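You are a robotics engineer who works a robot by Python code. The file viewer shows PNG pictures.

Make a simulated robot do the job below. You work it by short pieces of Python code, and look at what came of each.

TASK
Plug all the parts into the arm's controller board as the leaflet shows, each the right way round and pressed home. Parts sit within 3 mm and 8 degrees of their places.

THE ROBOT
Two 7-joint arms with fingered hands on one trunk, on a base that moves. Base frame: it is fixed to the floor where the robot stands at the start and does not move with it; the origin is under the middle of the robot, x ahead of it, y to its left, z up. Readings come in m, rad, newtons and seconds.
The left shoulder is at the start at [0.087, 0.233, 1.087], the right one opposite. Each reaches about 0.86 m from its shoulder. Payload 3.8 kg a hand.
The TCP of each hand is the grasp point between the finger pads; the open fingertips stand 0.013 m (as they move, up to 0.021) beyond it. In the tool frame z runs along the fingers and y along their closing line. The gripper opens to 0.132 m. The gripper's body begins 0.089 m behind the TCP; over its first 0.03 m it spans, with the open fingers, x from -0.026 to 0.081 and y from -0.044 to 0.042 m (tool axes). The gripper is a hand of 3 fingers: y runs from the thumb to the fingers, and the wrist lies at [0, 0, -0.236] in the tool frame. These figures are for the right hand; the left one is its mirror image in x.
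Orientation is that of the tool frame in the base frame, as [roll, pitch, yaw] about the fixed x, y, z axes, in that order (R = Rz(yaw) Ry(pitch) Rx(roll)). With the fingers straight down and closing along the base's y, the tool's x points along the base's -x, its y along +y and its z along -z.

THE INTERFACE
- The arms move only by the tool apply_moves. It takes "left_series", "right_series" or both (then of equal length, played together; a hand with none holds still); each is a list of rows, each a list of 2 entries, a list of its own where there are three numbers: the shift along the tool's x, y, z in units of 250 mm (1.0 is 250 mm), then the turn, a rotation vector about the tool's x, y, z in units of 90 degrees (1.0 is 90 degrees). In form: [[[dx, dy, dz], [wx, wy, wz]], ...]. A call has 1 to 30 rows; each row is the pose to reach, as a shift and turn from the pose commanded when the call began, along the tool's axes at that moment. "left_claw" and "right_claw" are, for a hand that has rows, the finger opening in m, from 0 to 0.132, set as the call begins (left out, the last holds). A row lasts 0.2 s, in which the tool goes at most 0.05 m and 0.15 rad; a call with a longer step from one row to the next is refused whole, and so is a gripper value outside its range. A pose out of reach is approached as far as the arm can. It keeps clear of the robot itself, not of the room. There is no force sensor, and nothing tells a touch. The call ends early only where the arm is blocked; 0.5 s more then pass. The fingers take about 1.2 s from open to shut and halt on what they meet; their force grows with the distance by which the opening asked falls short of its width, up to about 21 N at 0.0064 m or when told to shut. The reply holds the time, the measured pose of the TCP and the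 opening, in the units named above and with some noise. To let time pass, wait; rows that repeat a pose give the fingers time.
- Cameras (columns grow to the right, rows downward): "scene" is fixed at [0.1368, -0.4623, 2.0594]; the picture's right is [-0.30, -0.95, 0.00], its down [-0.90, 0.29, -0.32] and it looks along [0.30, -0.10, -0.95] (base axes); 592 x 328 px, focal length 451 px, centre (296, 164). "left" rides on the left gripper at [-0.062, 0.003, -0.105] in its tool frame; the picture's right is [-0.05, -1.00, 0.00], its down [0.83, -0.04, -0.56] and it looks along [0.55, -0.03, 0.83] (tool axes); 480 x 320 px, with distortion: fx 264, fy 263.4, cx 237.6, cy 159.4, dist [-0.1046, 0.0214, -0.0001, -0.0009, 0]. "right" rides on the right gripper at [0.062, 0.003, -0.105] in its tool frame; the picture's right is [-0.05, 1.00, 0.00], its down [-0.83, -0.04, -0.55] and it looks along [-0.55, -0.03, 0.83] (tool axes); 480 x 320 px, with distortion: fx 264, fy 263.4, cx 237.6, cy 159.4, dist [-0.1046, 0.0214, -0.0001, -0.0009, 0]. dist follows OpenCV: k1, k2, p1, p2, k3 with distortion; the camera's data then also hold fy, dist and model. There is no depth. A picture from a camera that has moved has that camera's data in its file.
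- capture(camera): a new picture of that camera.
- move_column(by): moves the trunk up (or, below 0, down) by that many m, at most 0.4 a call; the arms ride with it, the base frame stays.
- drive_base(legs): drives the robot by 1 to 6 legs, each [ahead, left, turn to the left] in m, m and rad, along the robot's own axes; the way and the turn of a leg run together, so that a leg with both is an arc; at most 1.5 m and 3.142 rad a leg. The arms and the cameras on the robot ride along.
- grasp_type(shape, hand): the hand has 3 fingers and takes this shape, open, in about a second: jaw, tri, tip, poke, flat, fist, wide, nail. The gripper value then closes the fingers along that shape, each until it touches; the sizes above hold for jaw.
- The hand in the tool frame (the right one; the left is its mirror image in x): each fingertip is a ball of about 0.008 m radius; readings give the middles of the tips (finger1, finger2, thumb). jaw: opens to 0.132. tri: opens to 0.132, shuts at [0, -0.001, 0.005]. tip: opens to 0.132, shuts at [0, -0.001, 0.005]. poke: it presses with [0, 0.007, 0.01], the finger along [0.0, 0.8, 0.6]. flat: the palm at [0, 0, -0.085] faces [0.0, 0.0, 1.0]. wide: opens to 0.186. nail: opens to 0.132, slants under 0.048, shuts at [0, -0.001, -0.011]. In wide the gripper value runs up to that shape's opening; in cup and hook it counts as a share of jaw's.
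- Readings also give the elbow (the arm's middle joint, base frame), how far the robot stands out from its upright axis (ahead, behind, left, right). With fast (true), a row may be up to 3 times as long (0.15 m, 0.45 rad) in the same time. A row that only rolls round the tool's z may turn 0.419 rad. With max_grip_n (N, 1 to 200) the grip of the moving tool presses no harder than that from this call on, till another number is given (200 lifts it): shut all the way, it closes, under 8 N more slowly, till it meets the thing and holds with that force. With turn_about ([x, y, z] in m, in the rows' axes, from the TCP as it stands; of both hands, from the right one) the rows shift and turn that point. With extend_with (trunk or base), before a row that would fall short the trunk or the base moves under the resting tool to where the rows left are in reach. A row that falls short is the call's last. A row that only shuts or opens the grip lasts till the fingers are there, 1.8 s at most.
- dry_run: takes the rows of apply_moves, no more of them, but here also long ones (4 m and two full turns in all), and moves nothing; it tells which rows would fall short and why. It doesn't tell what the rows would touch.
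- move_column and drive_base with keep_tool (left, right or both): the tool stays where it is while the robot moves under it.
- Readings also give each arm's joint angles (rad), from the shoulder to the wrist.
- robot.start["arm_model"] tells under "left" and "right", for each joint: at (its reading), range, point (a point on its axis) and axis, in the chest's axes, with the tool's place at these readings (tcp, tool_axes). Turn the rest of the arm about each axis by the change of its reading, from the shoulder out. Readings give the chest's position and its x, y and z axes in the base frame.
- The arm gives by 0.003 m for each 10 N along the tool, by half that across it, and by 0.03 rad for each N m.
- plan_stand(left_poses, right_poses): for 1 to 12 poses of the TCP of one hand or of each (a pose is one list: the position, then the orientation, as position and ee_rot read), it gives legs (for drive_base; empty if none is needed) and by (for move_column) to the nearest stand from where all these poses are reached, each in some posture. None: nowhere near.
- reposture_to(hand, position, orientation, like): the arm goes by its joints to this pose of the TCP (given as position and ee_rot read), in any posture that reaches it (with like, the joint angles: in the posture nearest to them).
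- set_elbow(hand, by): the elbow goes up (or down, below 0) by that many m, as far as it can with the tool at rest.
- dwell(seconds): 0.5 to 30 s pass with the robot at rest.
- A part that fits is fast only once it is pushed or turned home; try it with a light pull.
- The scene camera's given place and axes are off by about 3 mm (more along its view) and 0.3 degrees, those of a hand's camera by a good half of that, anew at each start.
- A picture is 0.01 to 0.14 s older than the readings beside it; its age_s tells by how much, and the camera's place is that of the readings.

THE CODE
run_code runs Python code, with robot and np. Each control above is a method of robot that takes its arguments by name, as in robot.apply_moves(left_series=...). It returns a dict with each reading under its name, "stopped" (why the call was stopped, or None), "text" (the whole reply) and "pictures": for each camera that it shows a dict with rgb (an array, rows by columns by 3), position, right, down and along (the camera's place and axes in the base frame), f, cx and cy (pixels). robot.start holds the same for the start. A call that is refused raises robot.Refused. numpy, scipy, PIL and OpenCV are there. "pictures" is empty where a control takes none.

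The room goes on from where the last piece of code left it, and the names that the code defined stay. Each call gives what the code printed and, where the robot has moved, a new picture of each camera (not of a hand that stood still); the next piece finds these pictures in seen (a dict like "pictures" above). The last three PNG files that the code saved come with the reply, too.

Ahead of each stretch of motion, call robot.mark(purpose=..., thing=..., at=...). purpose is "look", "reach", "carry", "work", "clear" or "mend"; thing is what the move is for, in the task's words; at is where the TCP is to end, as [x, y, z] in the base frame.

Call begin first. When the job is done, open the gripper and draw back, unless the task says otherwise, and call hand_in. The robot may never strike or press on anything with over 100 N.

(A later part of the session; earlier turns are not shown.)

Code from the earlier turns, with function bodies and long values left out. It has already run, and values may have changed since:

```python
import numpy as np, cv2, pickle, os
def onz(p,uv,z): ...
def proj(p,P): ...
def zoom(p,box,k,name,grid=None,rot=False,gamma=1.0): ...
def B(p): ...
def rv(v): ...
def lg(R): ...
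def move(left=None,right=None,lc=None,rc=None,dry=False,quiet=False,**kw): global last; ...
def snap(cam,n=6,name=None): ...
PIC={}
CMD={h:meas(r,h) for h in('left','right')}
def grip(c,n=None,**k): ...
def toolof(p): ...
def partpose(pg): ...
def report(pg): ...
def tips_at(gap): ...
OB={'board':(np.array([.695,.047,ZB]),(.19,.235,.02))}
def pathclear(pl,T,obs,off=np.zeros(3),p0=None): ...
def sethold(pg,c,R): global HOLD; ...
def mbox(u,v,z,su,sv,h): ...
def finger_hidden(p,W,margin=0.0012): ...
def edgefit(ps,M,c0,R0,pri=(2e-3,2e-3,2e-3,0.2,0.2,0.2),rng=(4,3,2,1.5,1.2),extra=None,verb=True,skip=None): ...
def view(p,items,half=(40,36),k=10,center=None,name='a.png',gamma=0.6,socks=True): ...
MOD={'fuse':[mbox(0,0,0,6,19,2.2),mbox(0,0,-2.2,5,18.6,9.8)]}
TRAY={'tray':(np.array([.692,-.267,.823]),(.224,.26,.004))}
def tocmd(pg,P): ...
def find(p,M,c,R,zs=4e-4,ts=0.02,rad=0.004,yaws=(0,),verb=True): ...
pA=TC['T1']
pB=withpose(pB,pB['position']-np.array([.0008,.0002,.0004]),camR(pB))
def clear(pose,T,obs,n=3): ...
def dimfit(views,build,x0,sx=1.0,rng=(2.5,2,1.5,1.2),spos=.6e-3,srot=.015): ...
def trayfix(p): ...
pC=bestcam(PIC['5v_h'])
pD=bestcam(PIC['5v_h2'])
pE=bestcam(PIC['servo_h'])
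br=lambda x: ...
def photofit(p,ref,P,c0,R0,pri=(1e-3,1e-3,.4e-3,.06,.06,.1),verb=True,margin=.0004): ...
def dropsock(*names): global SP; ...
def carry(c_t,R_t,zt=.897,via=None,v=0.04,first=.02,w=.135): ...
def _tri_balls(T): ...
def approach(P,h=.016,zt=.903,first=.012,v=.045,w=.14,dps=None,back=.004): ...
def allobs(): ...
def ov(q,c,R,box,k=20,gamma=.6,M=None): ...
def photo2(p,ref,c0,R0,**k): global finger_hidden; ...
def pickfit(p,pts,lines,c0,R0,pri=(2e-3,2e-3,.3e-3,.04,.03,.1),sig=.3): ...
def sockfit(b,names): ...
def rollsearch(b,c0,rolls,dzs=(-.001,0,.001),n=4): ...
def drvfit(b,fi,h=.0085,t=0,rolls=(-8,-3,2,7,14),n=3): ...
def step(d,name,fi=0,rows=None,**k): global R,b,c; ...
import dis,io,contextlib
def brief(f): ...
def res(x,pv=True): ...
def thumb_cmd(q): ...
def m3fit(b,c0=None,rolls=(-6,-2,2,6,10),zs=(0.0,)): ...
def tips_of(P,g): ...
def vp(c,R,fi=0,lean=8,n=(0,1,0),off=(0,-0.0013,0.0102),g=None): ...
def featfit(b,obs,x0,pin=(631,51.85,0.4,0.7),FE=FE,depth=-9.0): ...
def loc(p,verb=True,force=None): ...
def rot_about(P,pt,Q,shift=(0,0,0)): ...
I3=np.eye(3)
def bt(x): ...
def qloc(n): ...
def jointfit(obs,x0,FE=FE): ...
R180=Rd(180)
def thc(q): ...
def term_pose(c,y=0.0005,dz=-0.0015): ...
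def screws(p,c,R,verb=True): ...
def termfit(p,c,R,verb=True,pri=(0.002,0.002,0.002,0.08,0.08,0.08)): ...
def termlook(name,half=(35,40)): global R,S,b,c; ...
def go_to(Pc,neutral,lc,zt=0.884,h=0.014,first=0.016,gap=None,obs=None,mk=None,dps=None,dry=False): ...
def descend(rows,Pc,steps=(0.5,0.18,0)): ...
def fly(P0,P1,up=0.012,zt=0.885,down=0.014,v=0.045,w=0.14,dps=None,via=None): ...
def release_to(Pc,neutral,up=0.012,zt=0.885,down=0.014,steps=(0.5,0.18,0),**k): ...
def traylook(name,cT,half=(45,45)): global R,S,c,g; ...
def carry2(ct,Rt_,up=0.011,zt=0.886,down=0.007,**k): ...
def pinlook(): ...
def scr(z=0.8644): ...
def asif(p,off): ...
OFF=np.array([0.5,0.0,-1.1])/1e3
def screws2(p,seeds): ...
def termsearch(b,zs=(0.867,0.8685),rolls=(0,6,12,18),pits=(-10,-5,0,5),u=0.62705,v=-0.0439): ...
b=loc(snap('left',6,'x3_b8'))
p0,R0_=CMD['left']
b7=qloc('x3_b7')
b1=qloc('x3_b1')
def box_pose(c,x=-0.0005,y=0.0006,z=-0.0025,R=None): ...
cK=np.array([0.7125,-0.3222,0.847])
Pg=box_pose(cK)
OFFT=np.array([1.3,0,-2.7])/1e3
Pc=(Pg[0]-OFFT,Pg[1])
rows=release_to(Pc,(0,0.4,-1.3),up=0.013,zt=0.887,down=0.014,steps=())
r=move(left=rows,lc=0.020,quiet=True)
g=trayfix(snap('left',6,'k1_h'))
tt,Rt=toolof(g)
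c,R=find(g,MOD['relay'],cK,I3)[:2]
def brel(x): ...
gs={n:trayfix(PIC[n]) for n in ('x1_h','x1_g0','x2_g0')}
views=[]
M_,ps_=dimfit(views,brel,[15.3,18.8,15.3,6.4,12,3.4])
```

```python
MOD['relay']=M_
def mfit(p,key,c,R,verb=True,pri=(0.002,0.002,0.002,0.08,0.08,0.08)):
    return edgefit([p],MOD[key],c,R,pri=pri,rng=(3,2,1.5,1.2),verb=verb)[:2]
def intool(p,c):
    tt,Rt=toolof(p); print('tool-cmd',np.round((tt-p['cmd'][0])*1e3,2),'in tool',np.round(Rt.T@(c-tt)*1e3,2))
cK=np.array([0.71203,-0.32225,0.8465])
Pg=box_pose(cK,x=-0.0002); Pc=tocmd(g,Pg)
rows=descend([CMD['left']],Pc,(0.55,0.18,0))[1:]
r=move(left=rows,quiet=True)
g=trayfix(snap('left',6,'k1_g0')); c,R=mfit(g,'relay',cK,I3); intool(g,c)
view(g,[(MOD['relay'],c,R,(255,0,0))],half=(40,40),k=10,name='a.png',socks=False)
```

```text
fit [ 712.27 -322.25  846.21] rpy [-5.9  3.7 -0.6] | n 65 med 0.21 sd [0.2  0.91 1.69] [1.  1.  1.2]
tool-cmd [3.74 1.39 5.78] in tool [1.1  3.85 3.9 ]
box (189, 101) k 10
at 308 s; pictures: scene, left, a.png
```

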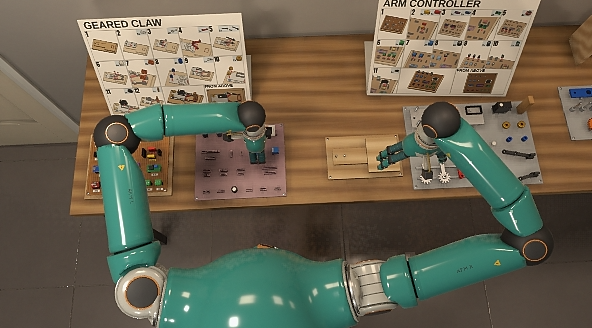

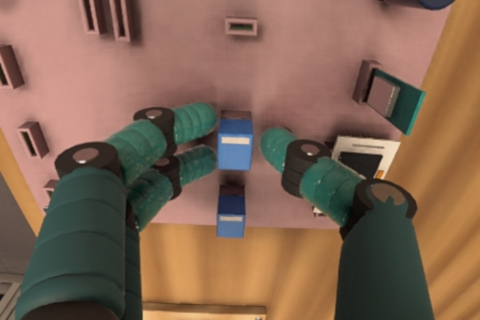

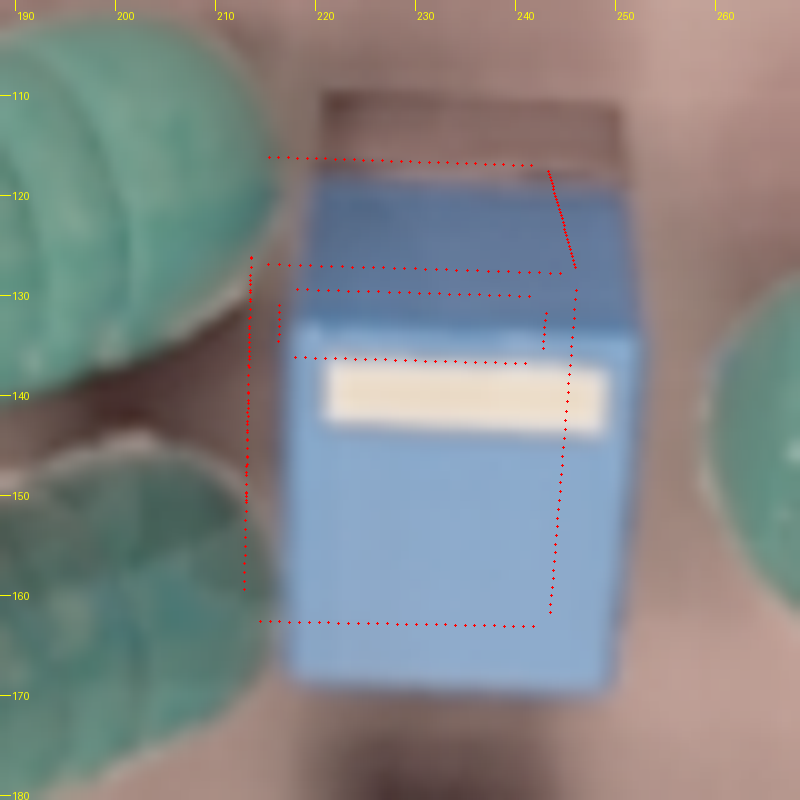

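```python
g=asif(PIC['k1_g0'],(0.3,-0.2,-0.4)); c,R=mfit(g,'relay',cK,I3); c,R=mfit(g,'relay',c,I3,pri=(0.002,0.002,0.003,0.01,0.01,0.02)); intool(g,c)
c_,R_=mfit(g,'relay',np.array([0.712,-0.3703,0.8465]),I3,pri=(0.002,0.002,0.003,0.01,0.01,0.02))
view(g,[(MOD['relay'],c,R,(255,0,0))],half=(40,40),k=10,name='a.png',socks=False)
```

```text
fit [ 711.26 -322.33  848.1 ] rpy [-0.2 -1.6  1.1] | n 176 med 0.20 sd [0.06 0.25 0.42] [0.4 0.8 0.6]
fit [ 711.17 -322.29  848.18] rpy [-0.  -0.2 -0.3] | n 176 med 0.22 sd [0.06 0.25 0.44] [0.3 0.5 0.5]
tool-cmd [ 0.3 -0.2 -0.4] in tool [-0.44  1.49 -4.25]
fit [ 711.22 -370.08  848.42] rpy [ 0.1  0.  -0.3] | n 177 med 0.19 sd [0.08 0.55 0.52] [0.4 0.4 0.5]
box (194, 107) k 10
at 308 s; pictures: a.png
```

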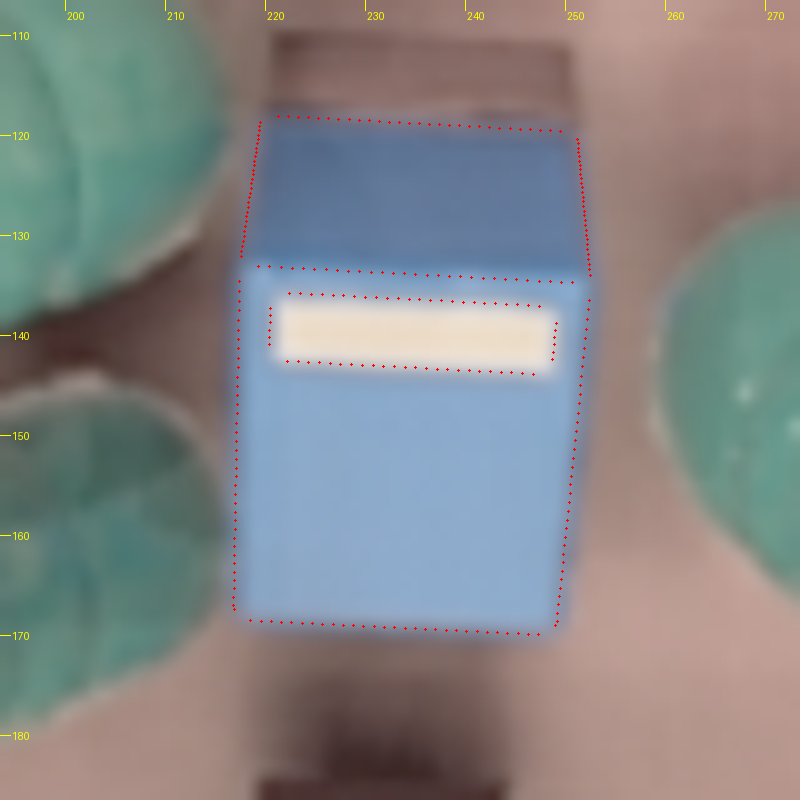

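```python
p0,R0_=CMD['left']
r=move(left=[(p0+np.array([-0.6,0,2.4])/1e3,R0_)],quiet=True)
r=grip(0.0,16)
g=asif(snap('left',6,'k1_g1'),(1.0,-0.1,-2.3)); 
c,R=find(g,MOD['relay'],cK,I3)[:2]; c,R=mfit(g,'relay',c,R); intool(g,c)
c_,R_=mfit(g,'relay',np.array([0.712,-0.3703,0.8465]),I3,pri=(0.002,0.002,0.003,0.01,0.01,0.02))
view(g,[(MOD['relay'],c,R,(255,0,0))],half=(40,40),k=10,name='a.png',socks=False)
```

```text
t 308.9 stopped None chest [0.1863, -0.3906, 1.0723]
left T [ 0.712  -0.3213  0.8469] err mm [0.2 1.2 0.2] rot err deg [ 0.11 -0.36  0.03] open 0.0119 q [2.253, 0.74, -1.686, 1.74, -1.326, 1.255, 1.41]
tips [[-0.0121, 0.0137, 0.0046], [0.0126, 0.0136, 0.0047], [0.0002, -0.013, 0.0032]]
fit [ 711.95 -322.44  846.72] rpy [-0.5 -0.4 -0.7] | n 150 med 0.24 sd [0.06 0.19 0.32] [0.5 0.9 0.5]
fit [ 711.93 -322.06  847.38] rpy [-0.7 -2.6  0.1] | n 158 med 0.20 sd [0.06 0.26 0.45] [0.5 1.  0.6]
tool-cmd [ 1.  -0.1 -2.3] in tool [-0.57  0.83 -2.95]
fit [ 711.88 -370.29  846.69] rpy [-0.  0.  0.] | n 174 med 0.20 sd [0.09 0.56 0.55] [0.4 0.4 0.6]
box (195, 106) k 10
at 309 s; pictures: scene, left, a.png
```

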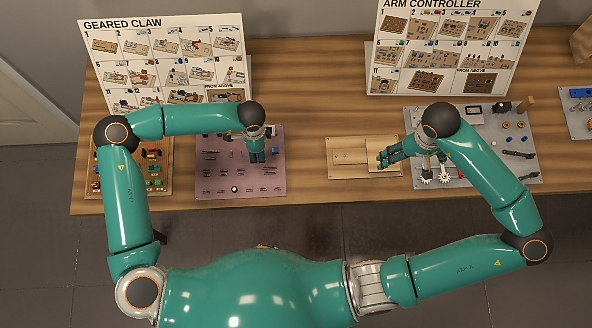

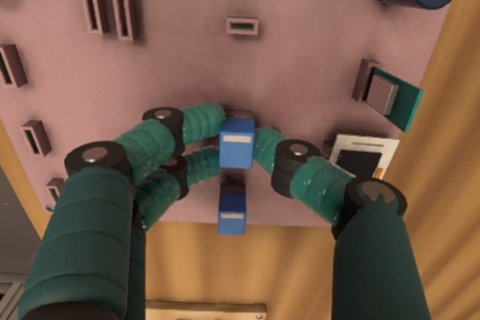

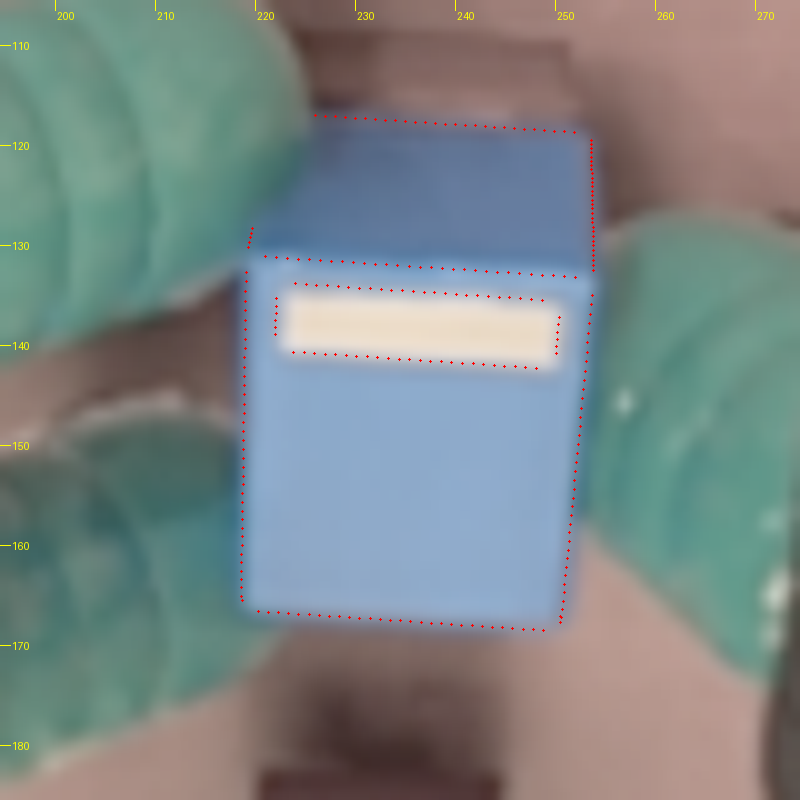

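```python
sethold(g,np.array([0.71193,-0.3222,0.8471]),rv(np.radians([-0.6,-1.8,-0.2])))
TRAY.pop('K1',None)
for n in ('m2_a','m2_b','dB_c1','dB_c2','x1_b0'):
    q=qloc(n); sockfit(q,['K1']); sockfit(q,['K2'])
OFF=np.array([0.6,0.2,-1.1])/1e3
ct=np.array([0.7230,0.1358,0.8755])
rows=carry2(ct,I3,zt=0.896,down=0.006)
print(len(rows),[np.round(p[0]*1e3,1).tolist() for p in rows])
robot.mark(purpose='carry',thing='relay',at=B(rows[-1][0]-np.array([0,0,0.0105])))
r=move(left=rows,quiet=True); print(r['stopped'],r['left_fingertips'])
def plook(name,key,half=(38,45),k=10):
    global b,c,R
    b=loc(snap('left',6,name)); report(b)
    c,R=mfit(b,key,*partpose(b))
    view(b,[(MOD[key],c,R,(255,0,0))],half=half,k=k,name='a.png')
plook('k1_b0','relay'); sockfit(b,['K1']); sockfit(b,['K2'])
zoom(b,(215,98,260,128),22,'b.png',grid=2,gamma=0.55); print(b['position'])
```

```text
['K1'] [ 0.19  0.18 -0.01]
['K2'] [ 0.19  0.01 -0.01]
['K1'] [ 0.18  0.18 -0.  ]
['K2'] [ 0.18  0.05 -0.02]
['K1'] [0.56 0.13 0.  ]
['K2'] [ 0.06  0.06 -0.01]
['K1'] [0. 0. 0.]
['K2'] [ 0.03  0.1  -0.01]
['K1'] [0. 0. 0.]
['K2'] [0. 0. 0.]
19 [[711.8, -322.5, 850.6], [711.8, -322.5, 857.7], [711.9, -317.6, 864.6], [712.5, -295.0, 882.5], [713.4, -258.6, 894.5], [714.4, -218.8, 896.0], [715.4, -178.6, 896.0], [716.4, -138.3, 896.0], [717.4, -98.1, 896.0], [718.4, -57.9, 896.0], [719.4, -17.7, 896.0], [720.4, 22.5, 896.0], [721.3, 62.6, 896.0], [722.3, 99.6, 896.7], [722.9, 126.0, 894.2], [723.1, 134.2, 884.6], [723.2, 135.2, 879.9], [723.2, 135.2, 876.3], [723.2, 135.2, 873.9]]
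None [[-0.012, 0.0129, 0.0052], [0.0122, 0.013, 0.0048], [0.0002, -0.013, 0.0032]]
cell 0 -1 0.147 0.148 -> kept 0 0 | tool-cmd [-0.93  0.8  -0.42]
part [721.46 136.38 876.18] [ 0.2 -0.2  0.3]
fit [721.7  136.97 877.68] rpy [ 2.1  1.  -0.9] | n 150 med 0.27 sd [0.06 0.31 0.58] [0.5 1.  0.6]
box (198, 101) k 10
['K1'] [ 0.13  0.07 -0.01]
['K2'] [ 0.35  0.27 -0.01]
[0.7213 0.1977 0.9781]
at 313 s; pictures: scene, left, a.png, b.png
```

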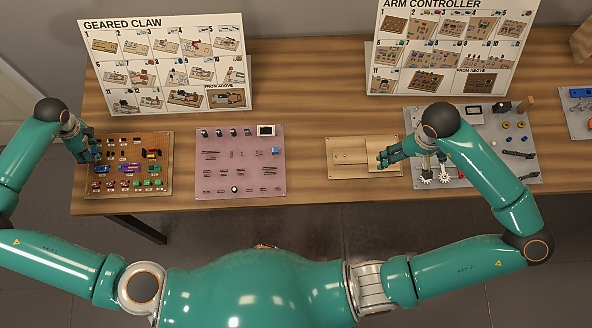

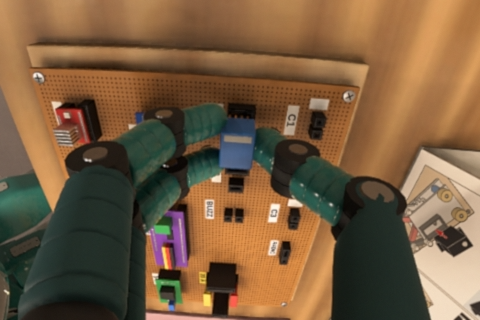

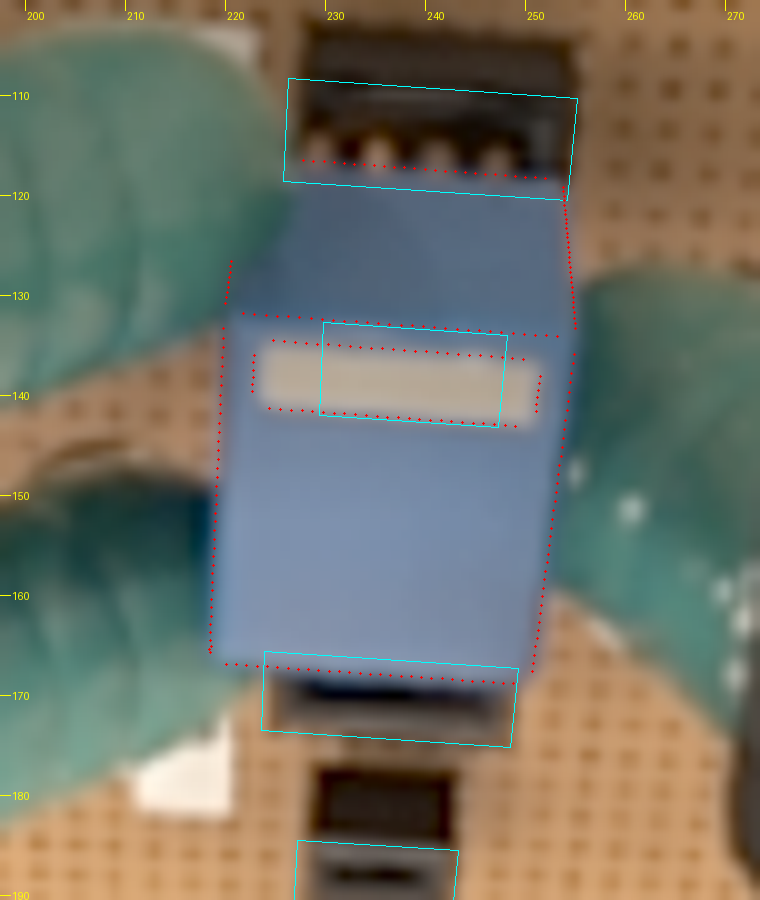

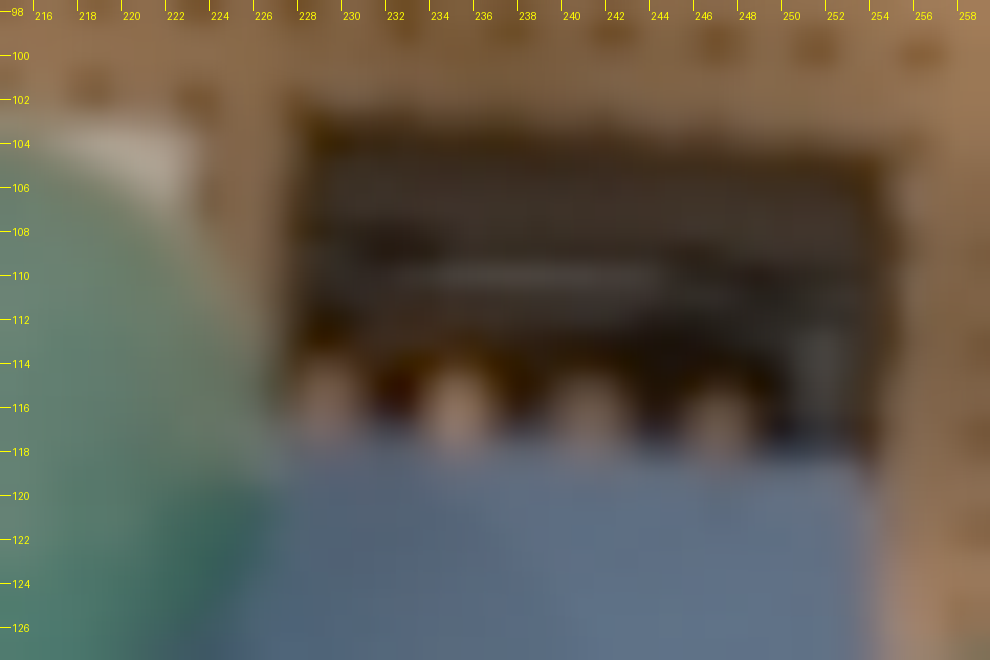

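```python
for z in (0.853,0.854,0.855): print(z,[np.round(np.array(onz(b,uv,z)).ravel()[:2]*1e3,2).tolist() for uv in [(229.4,113.6),(238.25,114.2),(247.2,114.9)]])
print('slot ends',[np.round(np.array(onz(b,uv,0.850)).ravel()[:2]*1e3,2).tolist() for uv in [(227.2,113),(254.8,114.8),(250.3,115)]])
print((c+R@np.array([0,0.0075,-0.023]))*1e3)
# compare with the picture on the tray: shift of the relay in the image
def stripe(p,uv0):
    im=p['rgb'].astype(float); w=im[...,0]-0.55*im[...,2]; yy,xx=np.mgrid[0:320,0:480]
    m=(np.abs(xx-uv0[0])<16.0)&(np.abs(yy-uv0[1]-0.06*(xx-uv0[0]))<5.2)
    hi=np.percentile(w[m],80); lo=np.percentile(w[m],8); ww=np.clip((w-lo)/(hi-lo)*1.4-0.2,0,1)*m
    cx,cy=(ww*xx).sum()/ww.sum(),(ww*yy).sum()/ww.sum(); C=np.cov(np.c_[xx[m],yy[m]].T,aweights=ww[m]+1e-9); e,v=np.linalg.eigh(C)
    return np.round([cx,cy,np.sqrt(12*e[1]),np.sqrt(12*e[0]),np.degrees(np.arctan(v[1,1]/v[0,1]))],2)
print(stripe(PIC['k1_g1'],(236.3,138.3)),stripe(b,(237,139)))
```

```text
0.853 [[717.12, 144.19], [721.64, 144.19], [726.22, 144.15]]
0.854 [[717.16, 144.62], [721.64, 144.62], [726.18, 144.57]]
0.855 [[717.19, 145.05], [721.64, 145.05], [726.14, 145.0]]
slot ends [[715.86, 143.16], [730.28, 143.22], [727.95, 142.93]]
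[721.4301 145.2902 854.9641]
[236.82 138.36  27.33   6.65   3.05] [237.32 138.98  27.21   6.58   4.  ]
at 313 s; pictures: none, as the robot has not moved
```

```python
sethold(b,np.array([0.7217,0.1364,0.8766]),rv(np.radians([1,0,-0.3])))
p0,R0_=CMD['left']
rows=[(p0+np.array(d)/1e3,R0_) for d in [(1.4,-0.85,-1.2),(1.4,-0.85,-3.0)]]
r=move(left=rows,quiet=True)
plook('k1_b1','relay'); print(stripe(b,(237,139)))
zoom(b,(215,98,260,128),22,'b.png',grid=2,gamma=0.55)
c,R=partpose(b)
for z in (c[2]-0.023,): print(z,[np.round(np.array(onz(b,uv,z)).ravel()[:2]*1e3,2).tolist() for uv in [(229.4,113.6),(238.25,114.2),(247.2,114.9)]])
```

```text
cell 0 -1 0.131 0.134 -> kept 0 0 | tool-cmd [-0.61  0.44 -0.41]
part [723.42 135.2  873.61] [ 1.  -0.  -0.3]
fit [723.47 135.89 874.92] rpy [ 2.2 -1.3 -0.4] | n 141 med 0.24 sd [0.07 0.33 0.61] [0.5 1.  0.6]
box (198, 101) k 10
[237.33 139.    27.17   6.56   4.09]
0.8506081877306674 [[718.88, 143.24], [723.37, 143.24], [727.93, 143.19]]
at 314 s; pictures: scene, left, a.png, b.png
```

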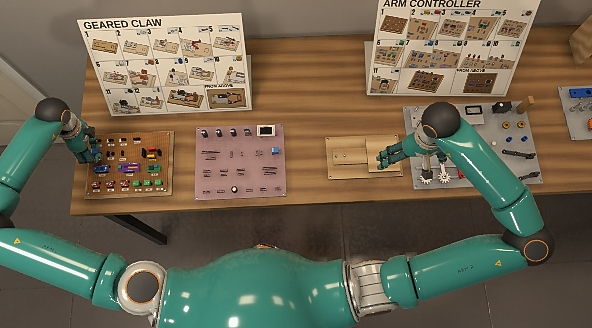

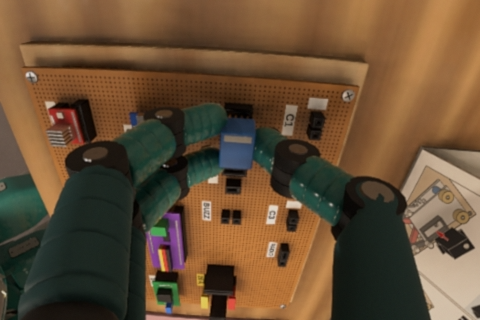

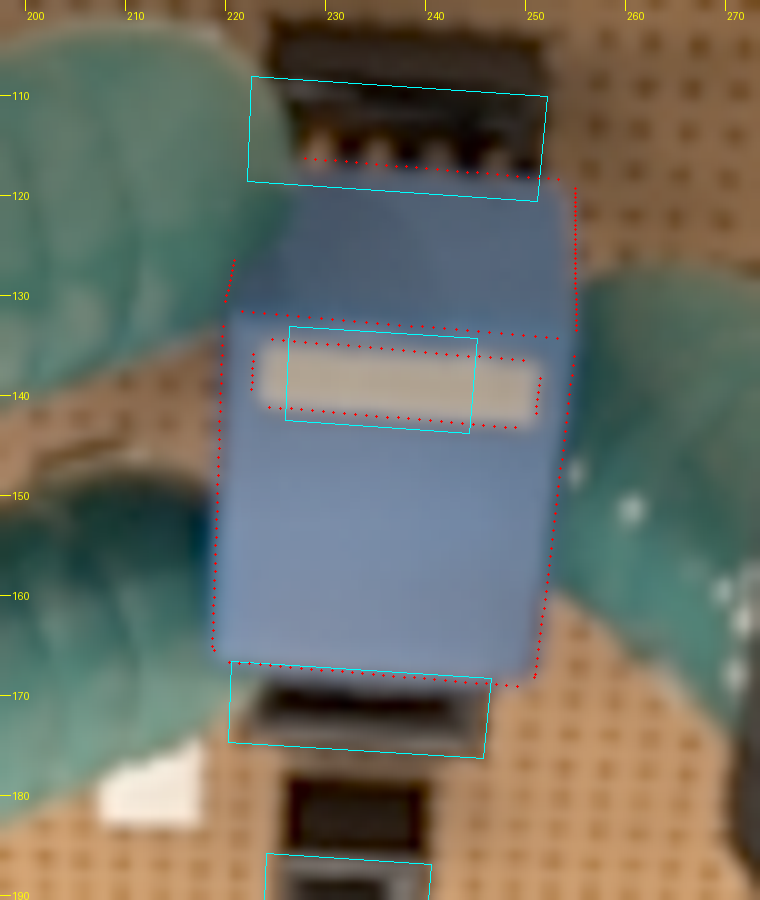

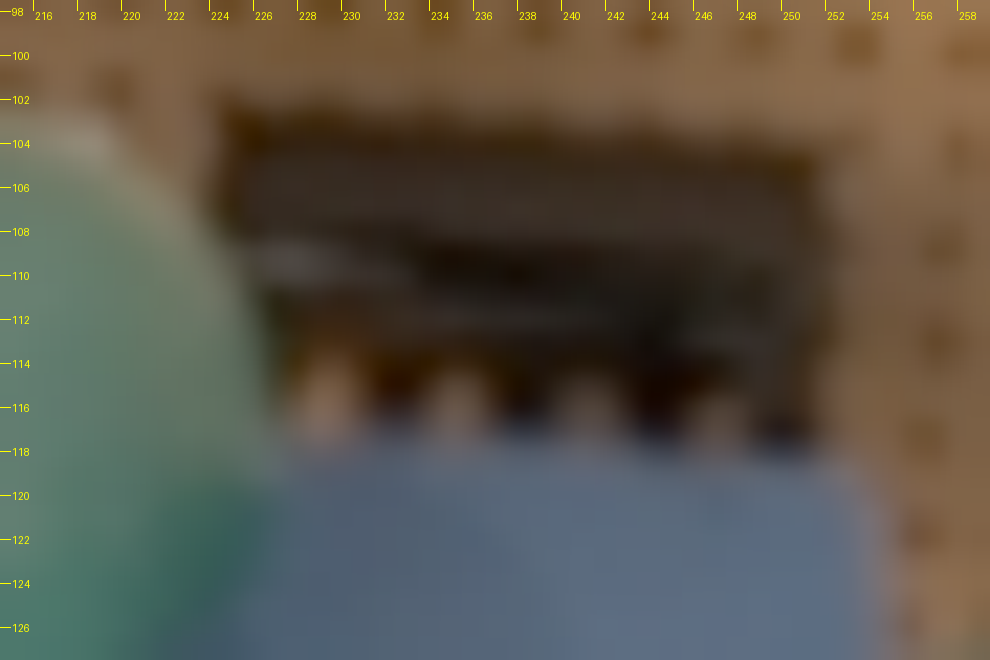

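```python
p0,R0_=CMD['left']
robot.mark(purpose='work',thing='relay',at=B(p0-np.array([0,0,0.008])))
rows=[(p0+np.array(d)/1e3,R0_) for d in [(-0.35,0.35,-1.5),(-0.35,0.4,-4),(-0.3,0.5,-7)]]
r=move(left=rows,quiet=True); print(r['left_fingertips'])
plook('k1_b2','relay'); print(stripe(b,(237,140)))
```

```text
[[-0.0117, 0.0132, 0.0034], [0.0122, 0.013, 0.0048], [0.0002, -0.013, 0.0032]]
cell 0 -1 0.139 0.142 -> kept 0 0 | tool-cmd [-0.2  -0.08  2.72]
part [723.53 135.17 869.74] [ 1.  -0.1 -0.3]
fit [723.46 136.19 872.42] rpy [ 2.5 -2.5  0.4] | n 150 med 0.19 sd [0.06 0.27 0.49] [0.4 0.8 0.5]
box (198, 102) k 10
[236.83 139.88  27.22   6.59   4.38]
at 314 s; pictures: scene, left, a.png
```

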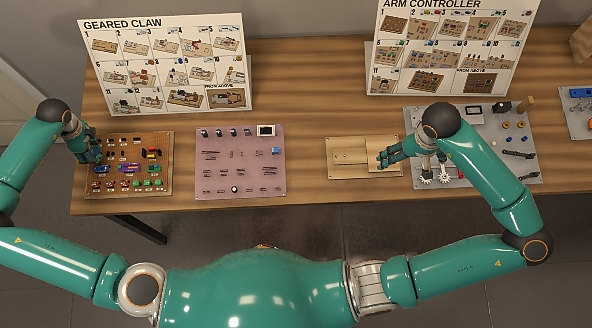

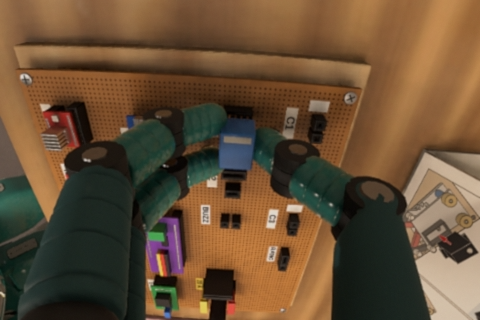

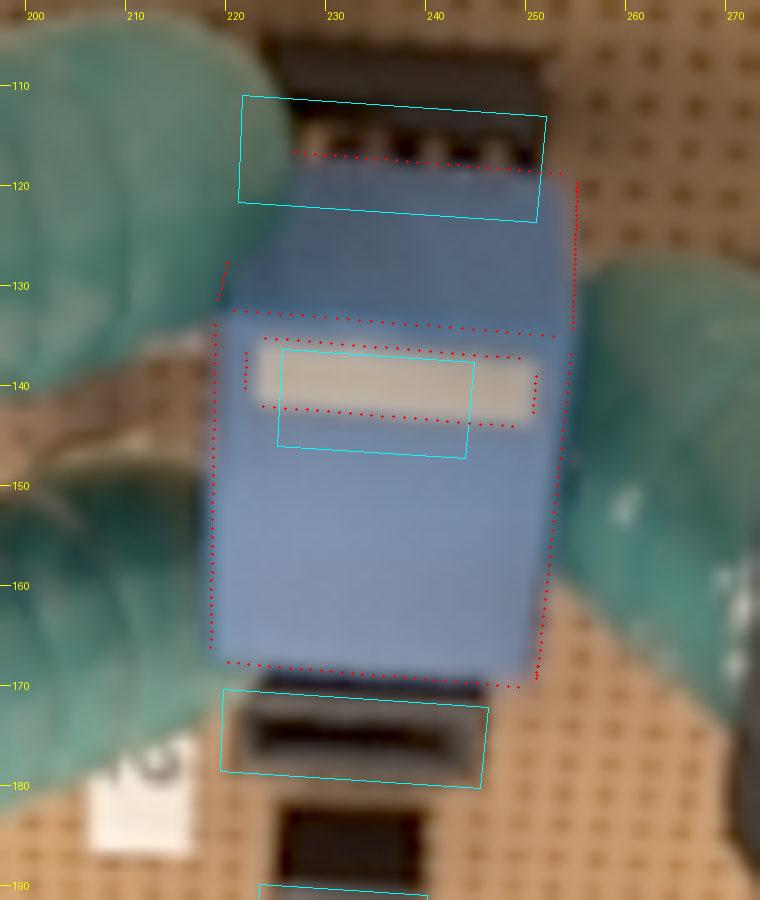

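```python
p0,R0_=CMD['left']
rows=[(p0+np.array(d)/1e3,R0_) for d in [(-0.3,0.5,-3.5),(-0.35,0.8,-7),(-0.3,1.0,-10.5)]]
r=move(left=rows,lc=0.0,max_grip_n=20,quiet=True); print(r['left_fingertips'])
plook('k1_b3','relay'); print(stripe(b,(237,141)))
def relz(v0=0.1359):
    s=stripe(b,(237,141))
    for z in (0.8655,0.8665): print(z,np.round(np.array(onz(b,s[:2],z)).ravel()*1e3-[0,6.51,0],2))
relz()
```

```text
[[-0.0115, 0.0141, 0.0044], [0.0116, 0.0132, 0.0037], [-0.0001, -0.0119, 0.0026]]
cell 0 -1 0.122 0.131 -> kept 0 0 | tool-cmd [ 0.16 -0.8   6.84]
part [723.57 135.46 863.36] [ 1.  -0.3 -0.3]
fit [723.23 136.19 865.85] rpy [ 1.1 -1.3 -0.1] | n 155 med 0.16 sd [0.06 0.28 0.53] [0.4 0.9 0.5]
box (197, 102) k 10
[235.91 140.02  27.74   6.74   4.17]
0.8655 [723.18 135.76 865.5 ]
0.8665 [723.18 136.31 866.5 ]
at 315 s; pictures: scene, left, a.png
```

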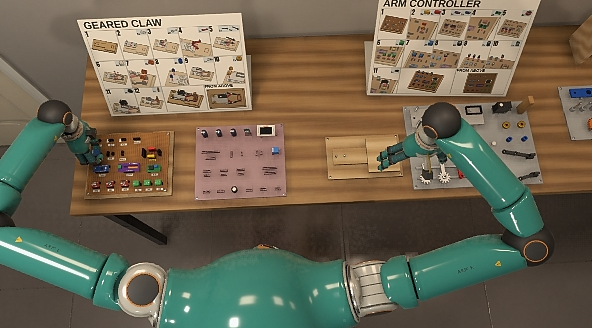

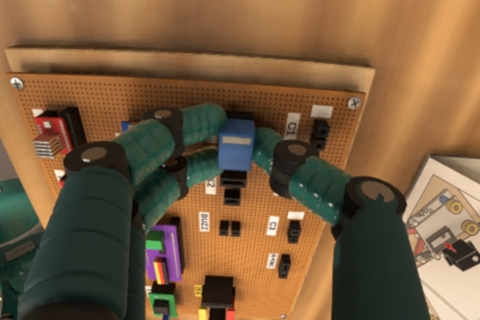

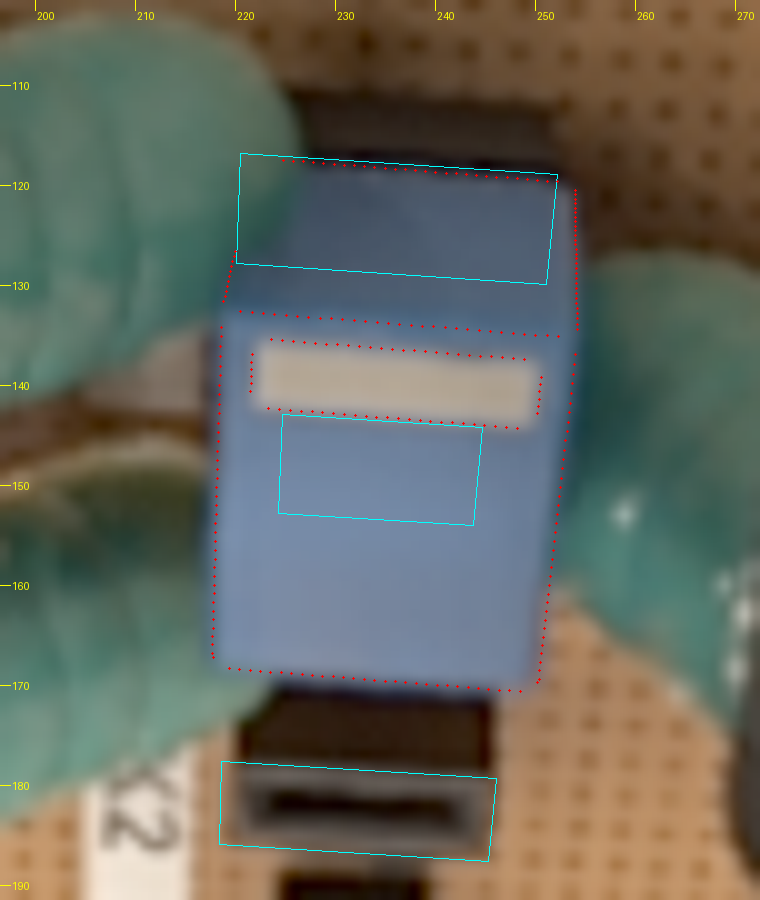

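```python
p0,R0_=CMD['left']
r=move(left=[(p0+np.array([0,0.1,-2])/1e3,R0_)],quiet=True)
plook('k1_b4','relay'); relz()
def pull(extra=3.0,free=-0.8,dv=-1.0):
    tt,_=toolof(b); dz_=(tt-CMD['left'][0])[2]*1e3-free
    p0,R0_=CMD['left']
    return move(left=[(p0+np.array(d)/1e3,R0_) for d in [(0,dv*0.4,dz_*0.5),(0,dv*0.85,dz_),(0,dv,dz_+extra)]],quiet=True)
r=pull(3.3,-0.5,-1.3)
plook('k1_b5','relay'); relz(); sockfit(b,['K2'])
```

```text
cell 0 -1 0.124 0.133 -> kept 0 0 | tool-cmd [ 0.28 -0.92  8.56]
part [723.69 135.43 863.08] [ 1.  -0.4 -0.2]
fit [723.26 136.01 865.51] rpy [ 1.1 -1.2 -0.2] | n 158 med 0.18 sd [0.06 0.3  0.56] [0.5 0.9 0.5]
box (197, 103) k 10
0.8655 [723.23 135.76 865.5 ]
0.8665 [723.23 136.31 866.5 ]
cell 0 -1 0.127 0.131 -> kept 0 0 | tool-cmd [ 0.23  0.47 -1.94]
part [723.67 135.53 864.95] [ 1.   0.  -0.3]
fit [723.21 136.16 865.8 ] rpy [ 1.1 -1.2 -0.3] | n 150 med 0.23 sd [0.06 0.31 0.58] [0.5 0.9 0.5]
box (197, 101) k 10
0.8655 [723.35 135.6  865.5 ]
0.8665 [723.35 136.14 866.5 ]
['K2'] [ 0.29  0.15 -0.02]
at 317 s; pictures: scene, a.png
```

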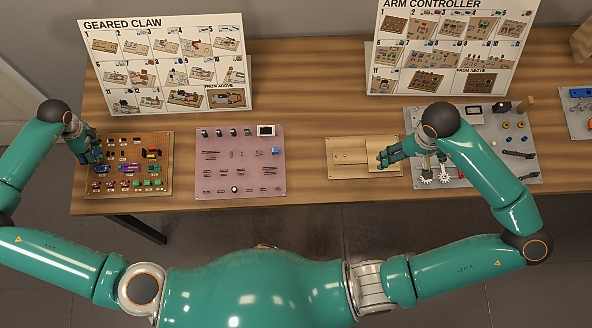

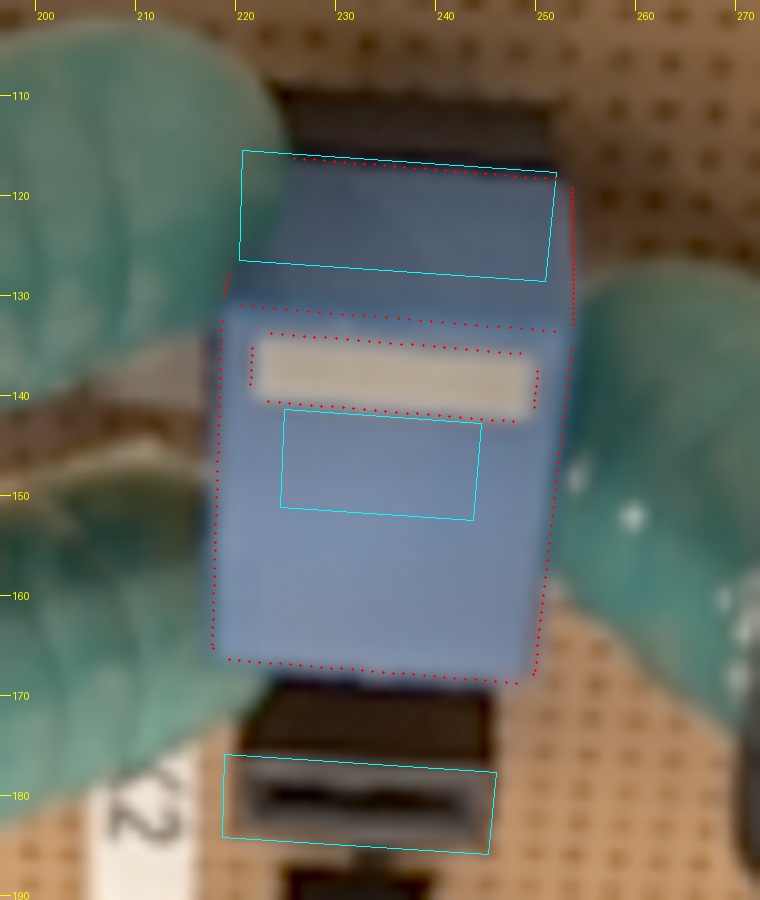

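```python
OB['k1']=(np.array([0.7231,0.1359,0.8654]),np.array([0.015,0.0186,0.0154]))
Pc=(np.array([0.7116,-0.3705,0.8469]),R180)
rows=release_to(Pc,(-0.2,0.3,-1.4),up=0.015,zt=0.890,down=0.015)
print(len(rows),pathclear(rows[1:],tips_at(0.037),allobs(),off=OFF,p0=rows[0]))
robot.mark(purpose='reach',thing='relay',at=B(Pc[0]))
r=move(left=rows,lc=0.020,quiet=True); print(r['stopped'],r['left_fingertips'])
g=asif(snap('left',6,'k2_g0'),(1.0,-0.1,-2.3)); cK=np.array([0.7119,-0.3703,0.8466])
c,R=find(g,MOD['relay'],cK,I3)[:2]; c,R=mfit(g,'relay',c,I3,pri=(0.002,0.002,0.003,0.01,0.01,0.02)); intool(g,c)
view(g,[(MOD['relay'],c,R,(255,0,0))],half=(40,40),k=10,name='a.png',socks=False)
```

```text
21 ((0.7, 'k1_b', 'f1'), (1.4, 'K2', 'f2'))
None [[-0.0114, 0.0175, 0.0048], [0.0123, 0.0178, 0.0048], [0.0, -0.0194, 0.0038]]
fit [ 712.46 -370.95  846.62] rpy [-0.4 -0.5  1.3] | n 176 med 0.18 sd [0.06 0.17 0.29] [0.4 0.6 0.5]
fit [ 712.51 -370.89  846.73] rpy [-0.3 -0.   0.8] | n 176 med 0.18 sd [0.06 0.25 0.43] [0.3 0.5 0.4]
tool-cmd [ 1.  -0.1 -2.3] in tool [ 0.29  0.09 -2.13]
box (197, 106) k 10
at 321 s; pictures: scene, left, a.png
```

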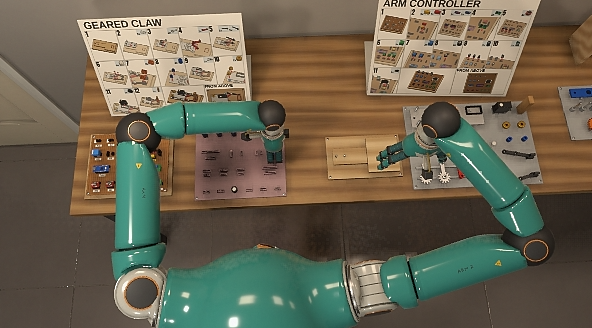

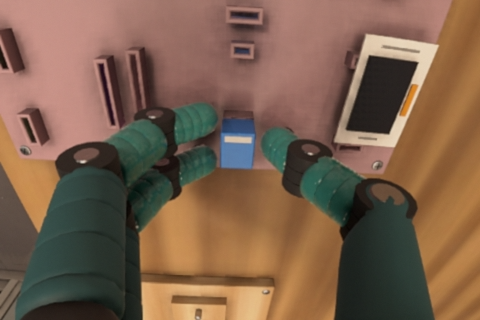

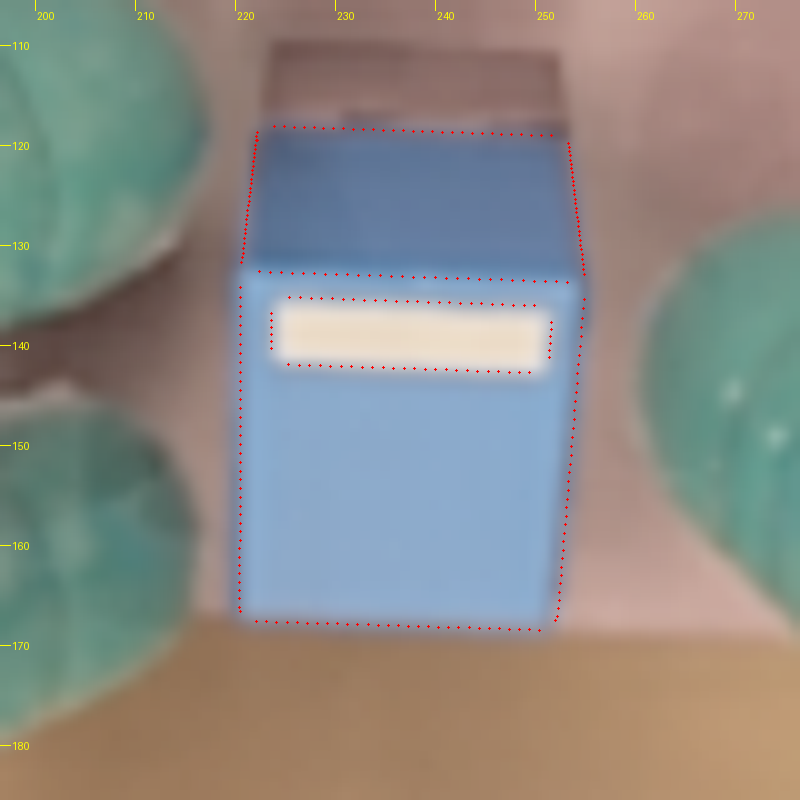

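```python
r=grip(0.0,16)
g=asif(snap('left',6,'k2_g1'),(1.0,-0.1,-2.3)); 
c,R=mfit(g,'relay',c,R); intool(g,c); print(stripe(g,(237,139.5)))
view(g,[(MOD['relay'],c,R,(255,0,0))],half=(40,40),k=8,name='c.png',socks=False)
T_l=np.array(r['left_fingertips'])
assert abs(T_l[0,1]-T_l[1,1])<0.002 and np.linalg.norm(lg(R))<0.1
sethold(g,c,rv(lg(R)*0.8)); TRAY.pop('K2',None)
OFF=np.array([-0.3,0.5,-0.5])/1e3
ct=np.array([0.72305,0.1000,0.8752])
rows=carry2(ct,I3,zt=0.896,down=0.006)
robot.mark(purpose='carry',thing='relay',at=B(rows[-1][0]-np.array([0,0,0.0105])))
r=move(left=rows,quiet=True); print(r['stopped'],r['left_fingertips'])
plook('k2_b0','relay'); sockfit(b,['K2']); print(stripe(b,(237,139.5)))
zoom(b,(215,98,260,128),22,'b.png',grid=2,gamma=0.55); print(b['position'])
```

```text
t 322.4 stopped None chest [0.1851, -0.391, 1.0774]
left T [ 0.7125 -0.368   0.8468] err mm [ 0.9  2.5 -0.1] rot err deg [ 0.06 -0.21  0.07] open 0.0105 q [2.251, 0.597, -1.667, 1.618, -1.312, 1.269, 1.431]
tips [[-0.0118, 0.0134, 0.0045], [0.0125, 0.013, 0.0053], [-0.0004, -0.0127, 0.0043]]
fit [ 711.8  -371.04  847.54] rpy [ 0.6 -4.8  4. ] | n 169 med 0.15 sd [0.06 0.25 0.42] [0.5 0.6 0.4]
tool-cmd [ 1.  -0.1 -2.3] in tool [ 0.44  0.79 -2.94]
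[235.73 140.57  27.44   6.72   1.68]
box (195, 107) k 8
Traceback (most recent call last):
  File "code271", line 6, in <module>
    assert abs(T_l[0,1]-T_l[1,1])<0.002 and np.linalg.norm(lg(R))<0.1
           ^^^^^^^^^^^^^^^^^^^^^^^^^^^^^^^^^^^^^^^^^^^^^^^^^^^^^^^^^^
AssertionError
at 322 s; pictures: scene, left, c.png
```

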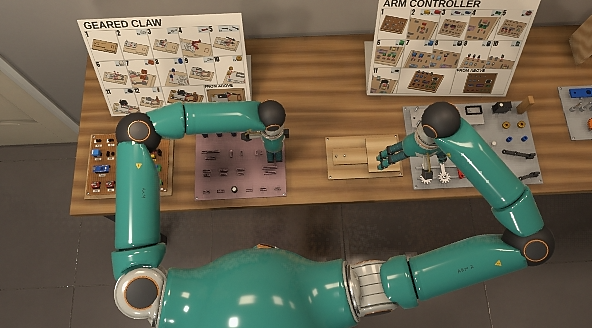

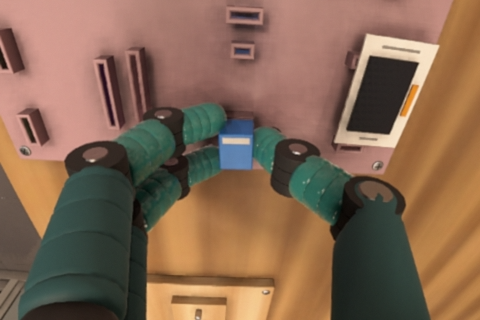

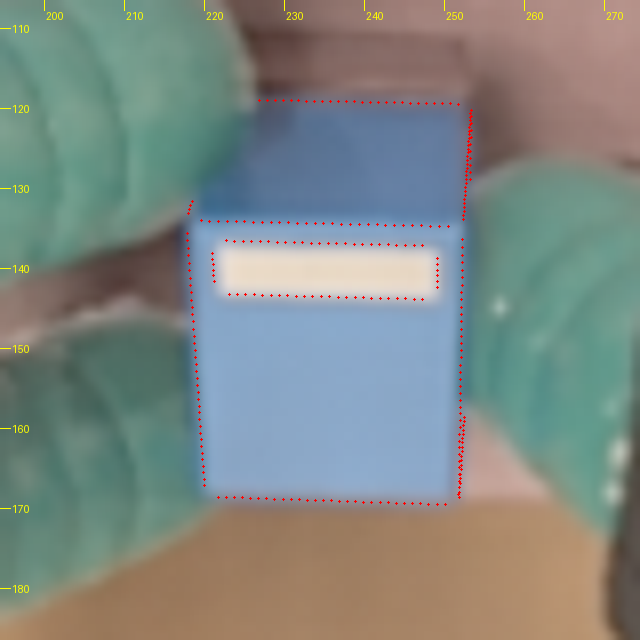

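```python
sethold(g,np.array([0.7118,-0.3712,0.8472]),rv(np.radians([0.3,-3.8,3.8]))); TRAY.pop('K2',None)
OFF=np.array([-0.3,0.5,-0.5])/1e3
ct=np.array([0.72305,0.1000,0.8752])
rows=carry2(ct,I3,zt=0.896,down=0.006)
robot.mark(purpose='carry',thing='relay',at=B(rows[-1][0]-np.array([0,0,0.0105])))
r=move(left=rows,quiet=True); print(r['stopped'],r['left_fingertips'])
plook('k2_b0','relay'); sockfit(b,['K2']); print(stripe(b,(236,140.5)))
zoom(b,(215,98,260,128),22,'b.png',grid=2,gamma=0.55); print(b['position'])
```

```text
None [[-0.0118, 0.0134, 0.0045], [0.0115, 0.013, 0.0052], [-0.0004, -0.0127, 0.0043]]
cell 0 0 cost 0.090 next 0.115 | tool-cmd mm [ 0.05  0.56 -0.86] deg [ 0.07 -0.14  0.18]
part [723.4  100.06 874.84] [ 0.1 -0.1  0.2]
fit [723.7  100.61 875.97] rpy [0.3 0.3 1.1] | n 167 med 0.20 sd [0.06 0.3  0.52] [0.5 0.6 0.4]
box (198, 103) k 10
['K2'] [-0.09  0.09 -0.  ]
[235.82 140.64  27.     6.55   0.51]
[0.7313 0.1638 0.9756]
at 327 s; pictures: scene, left, a.png, b.png
```

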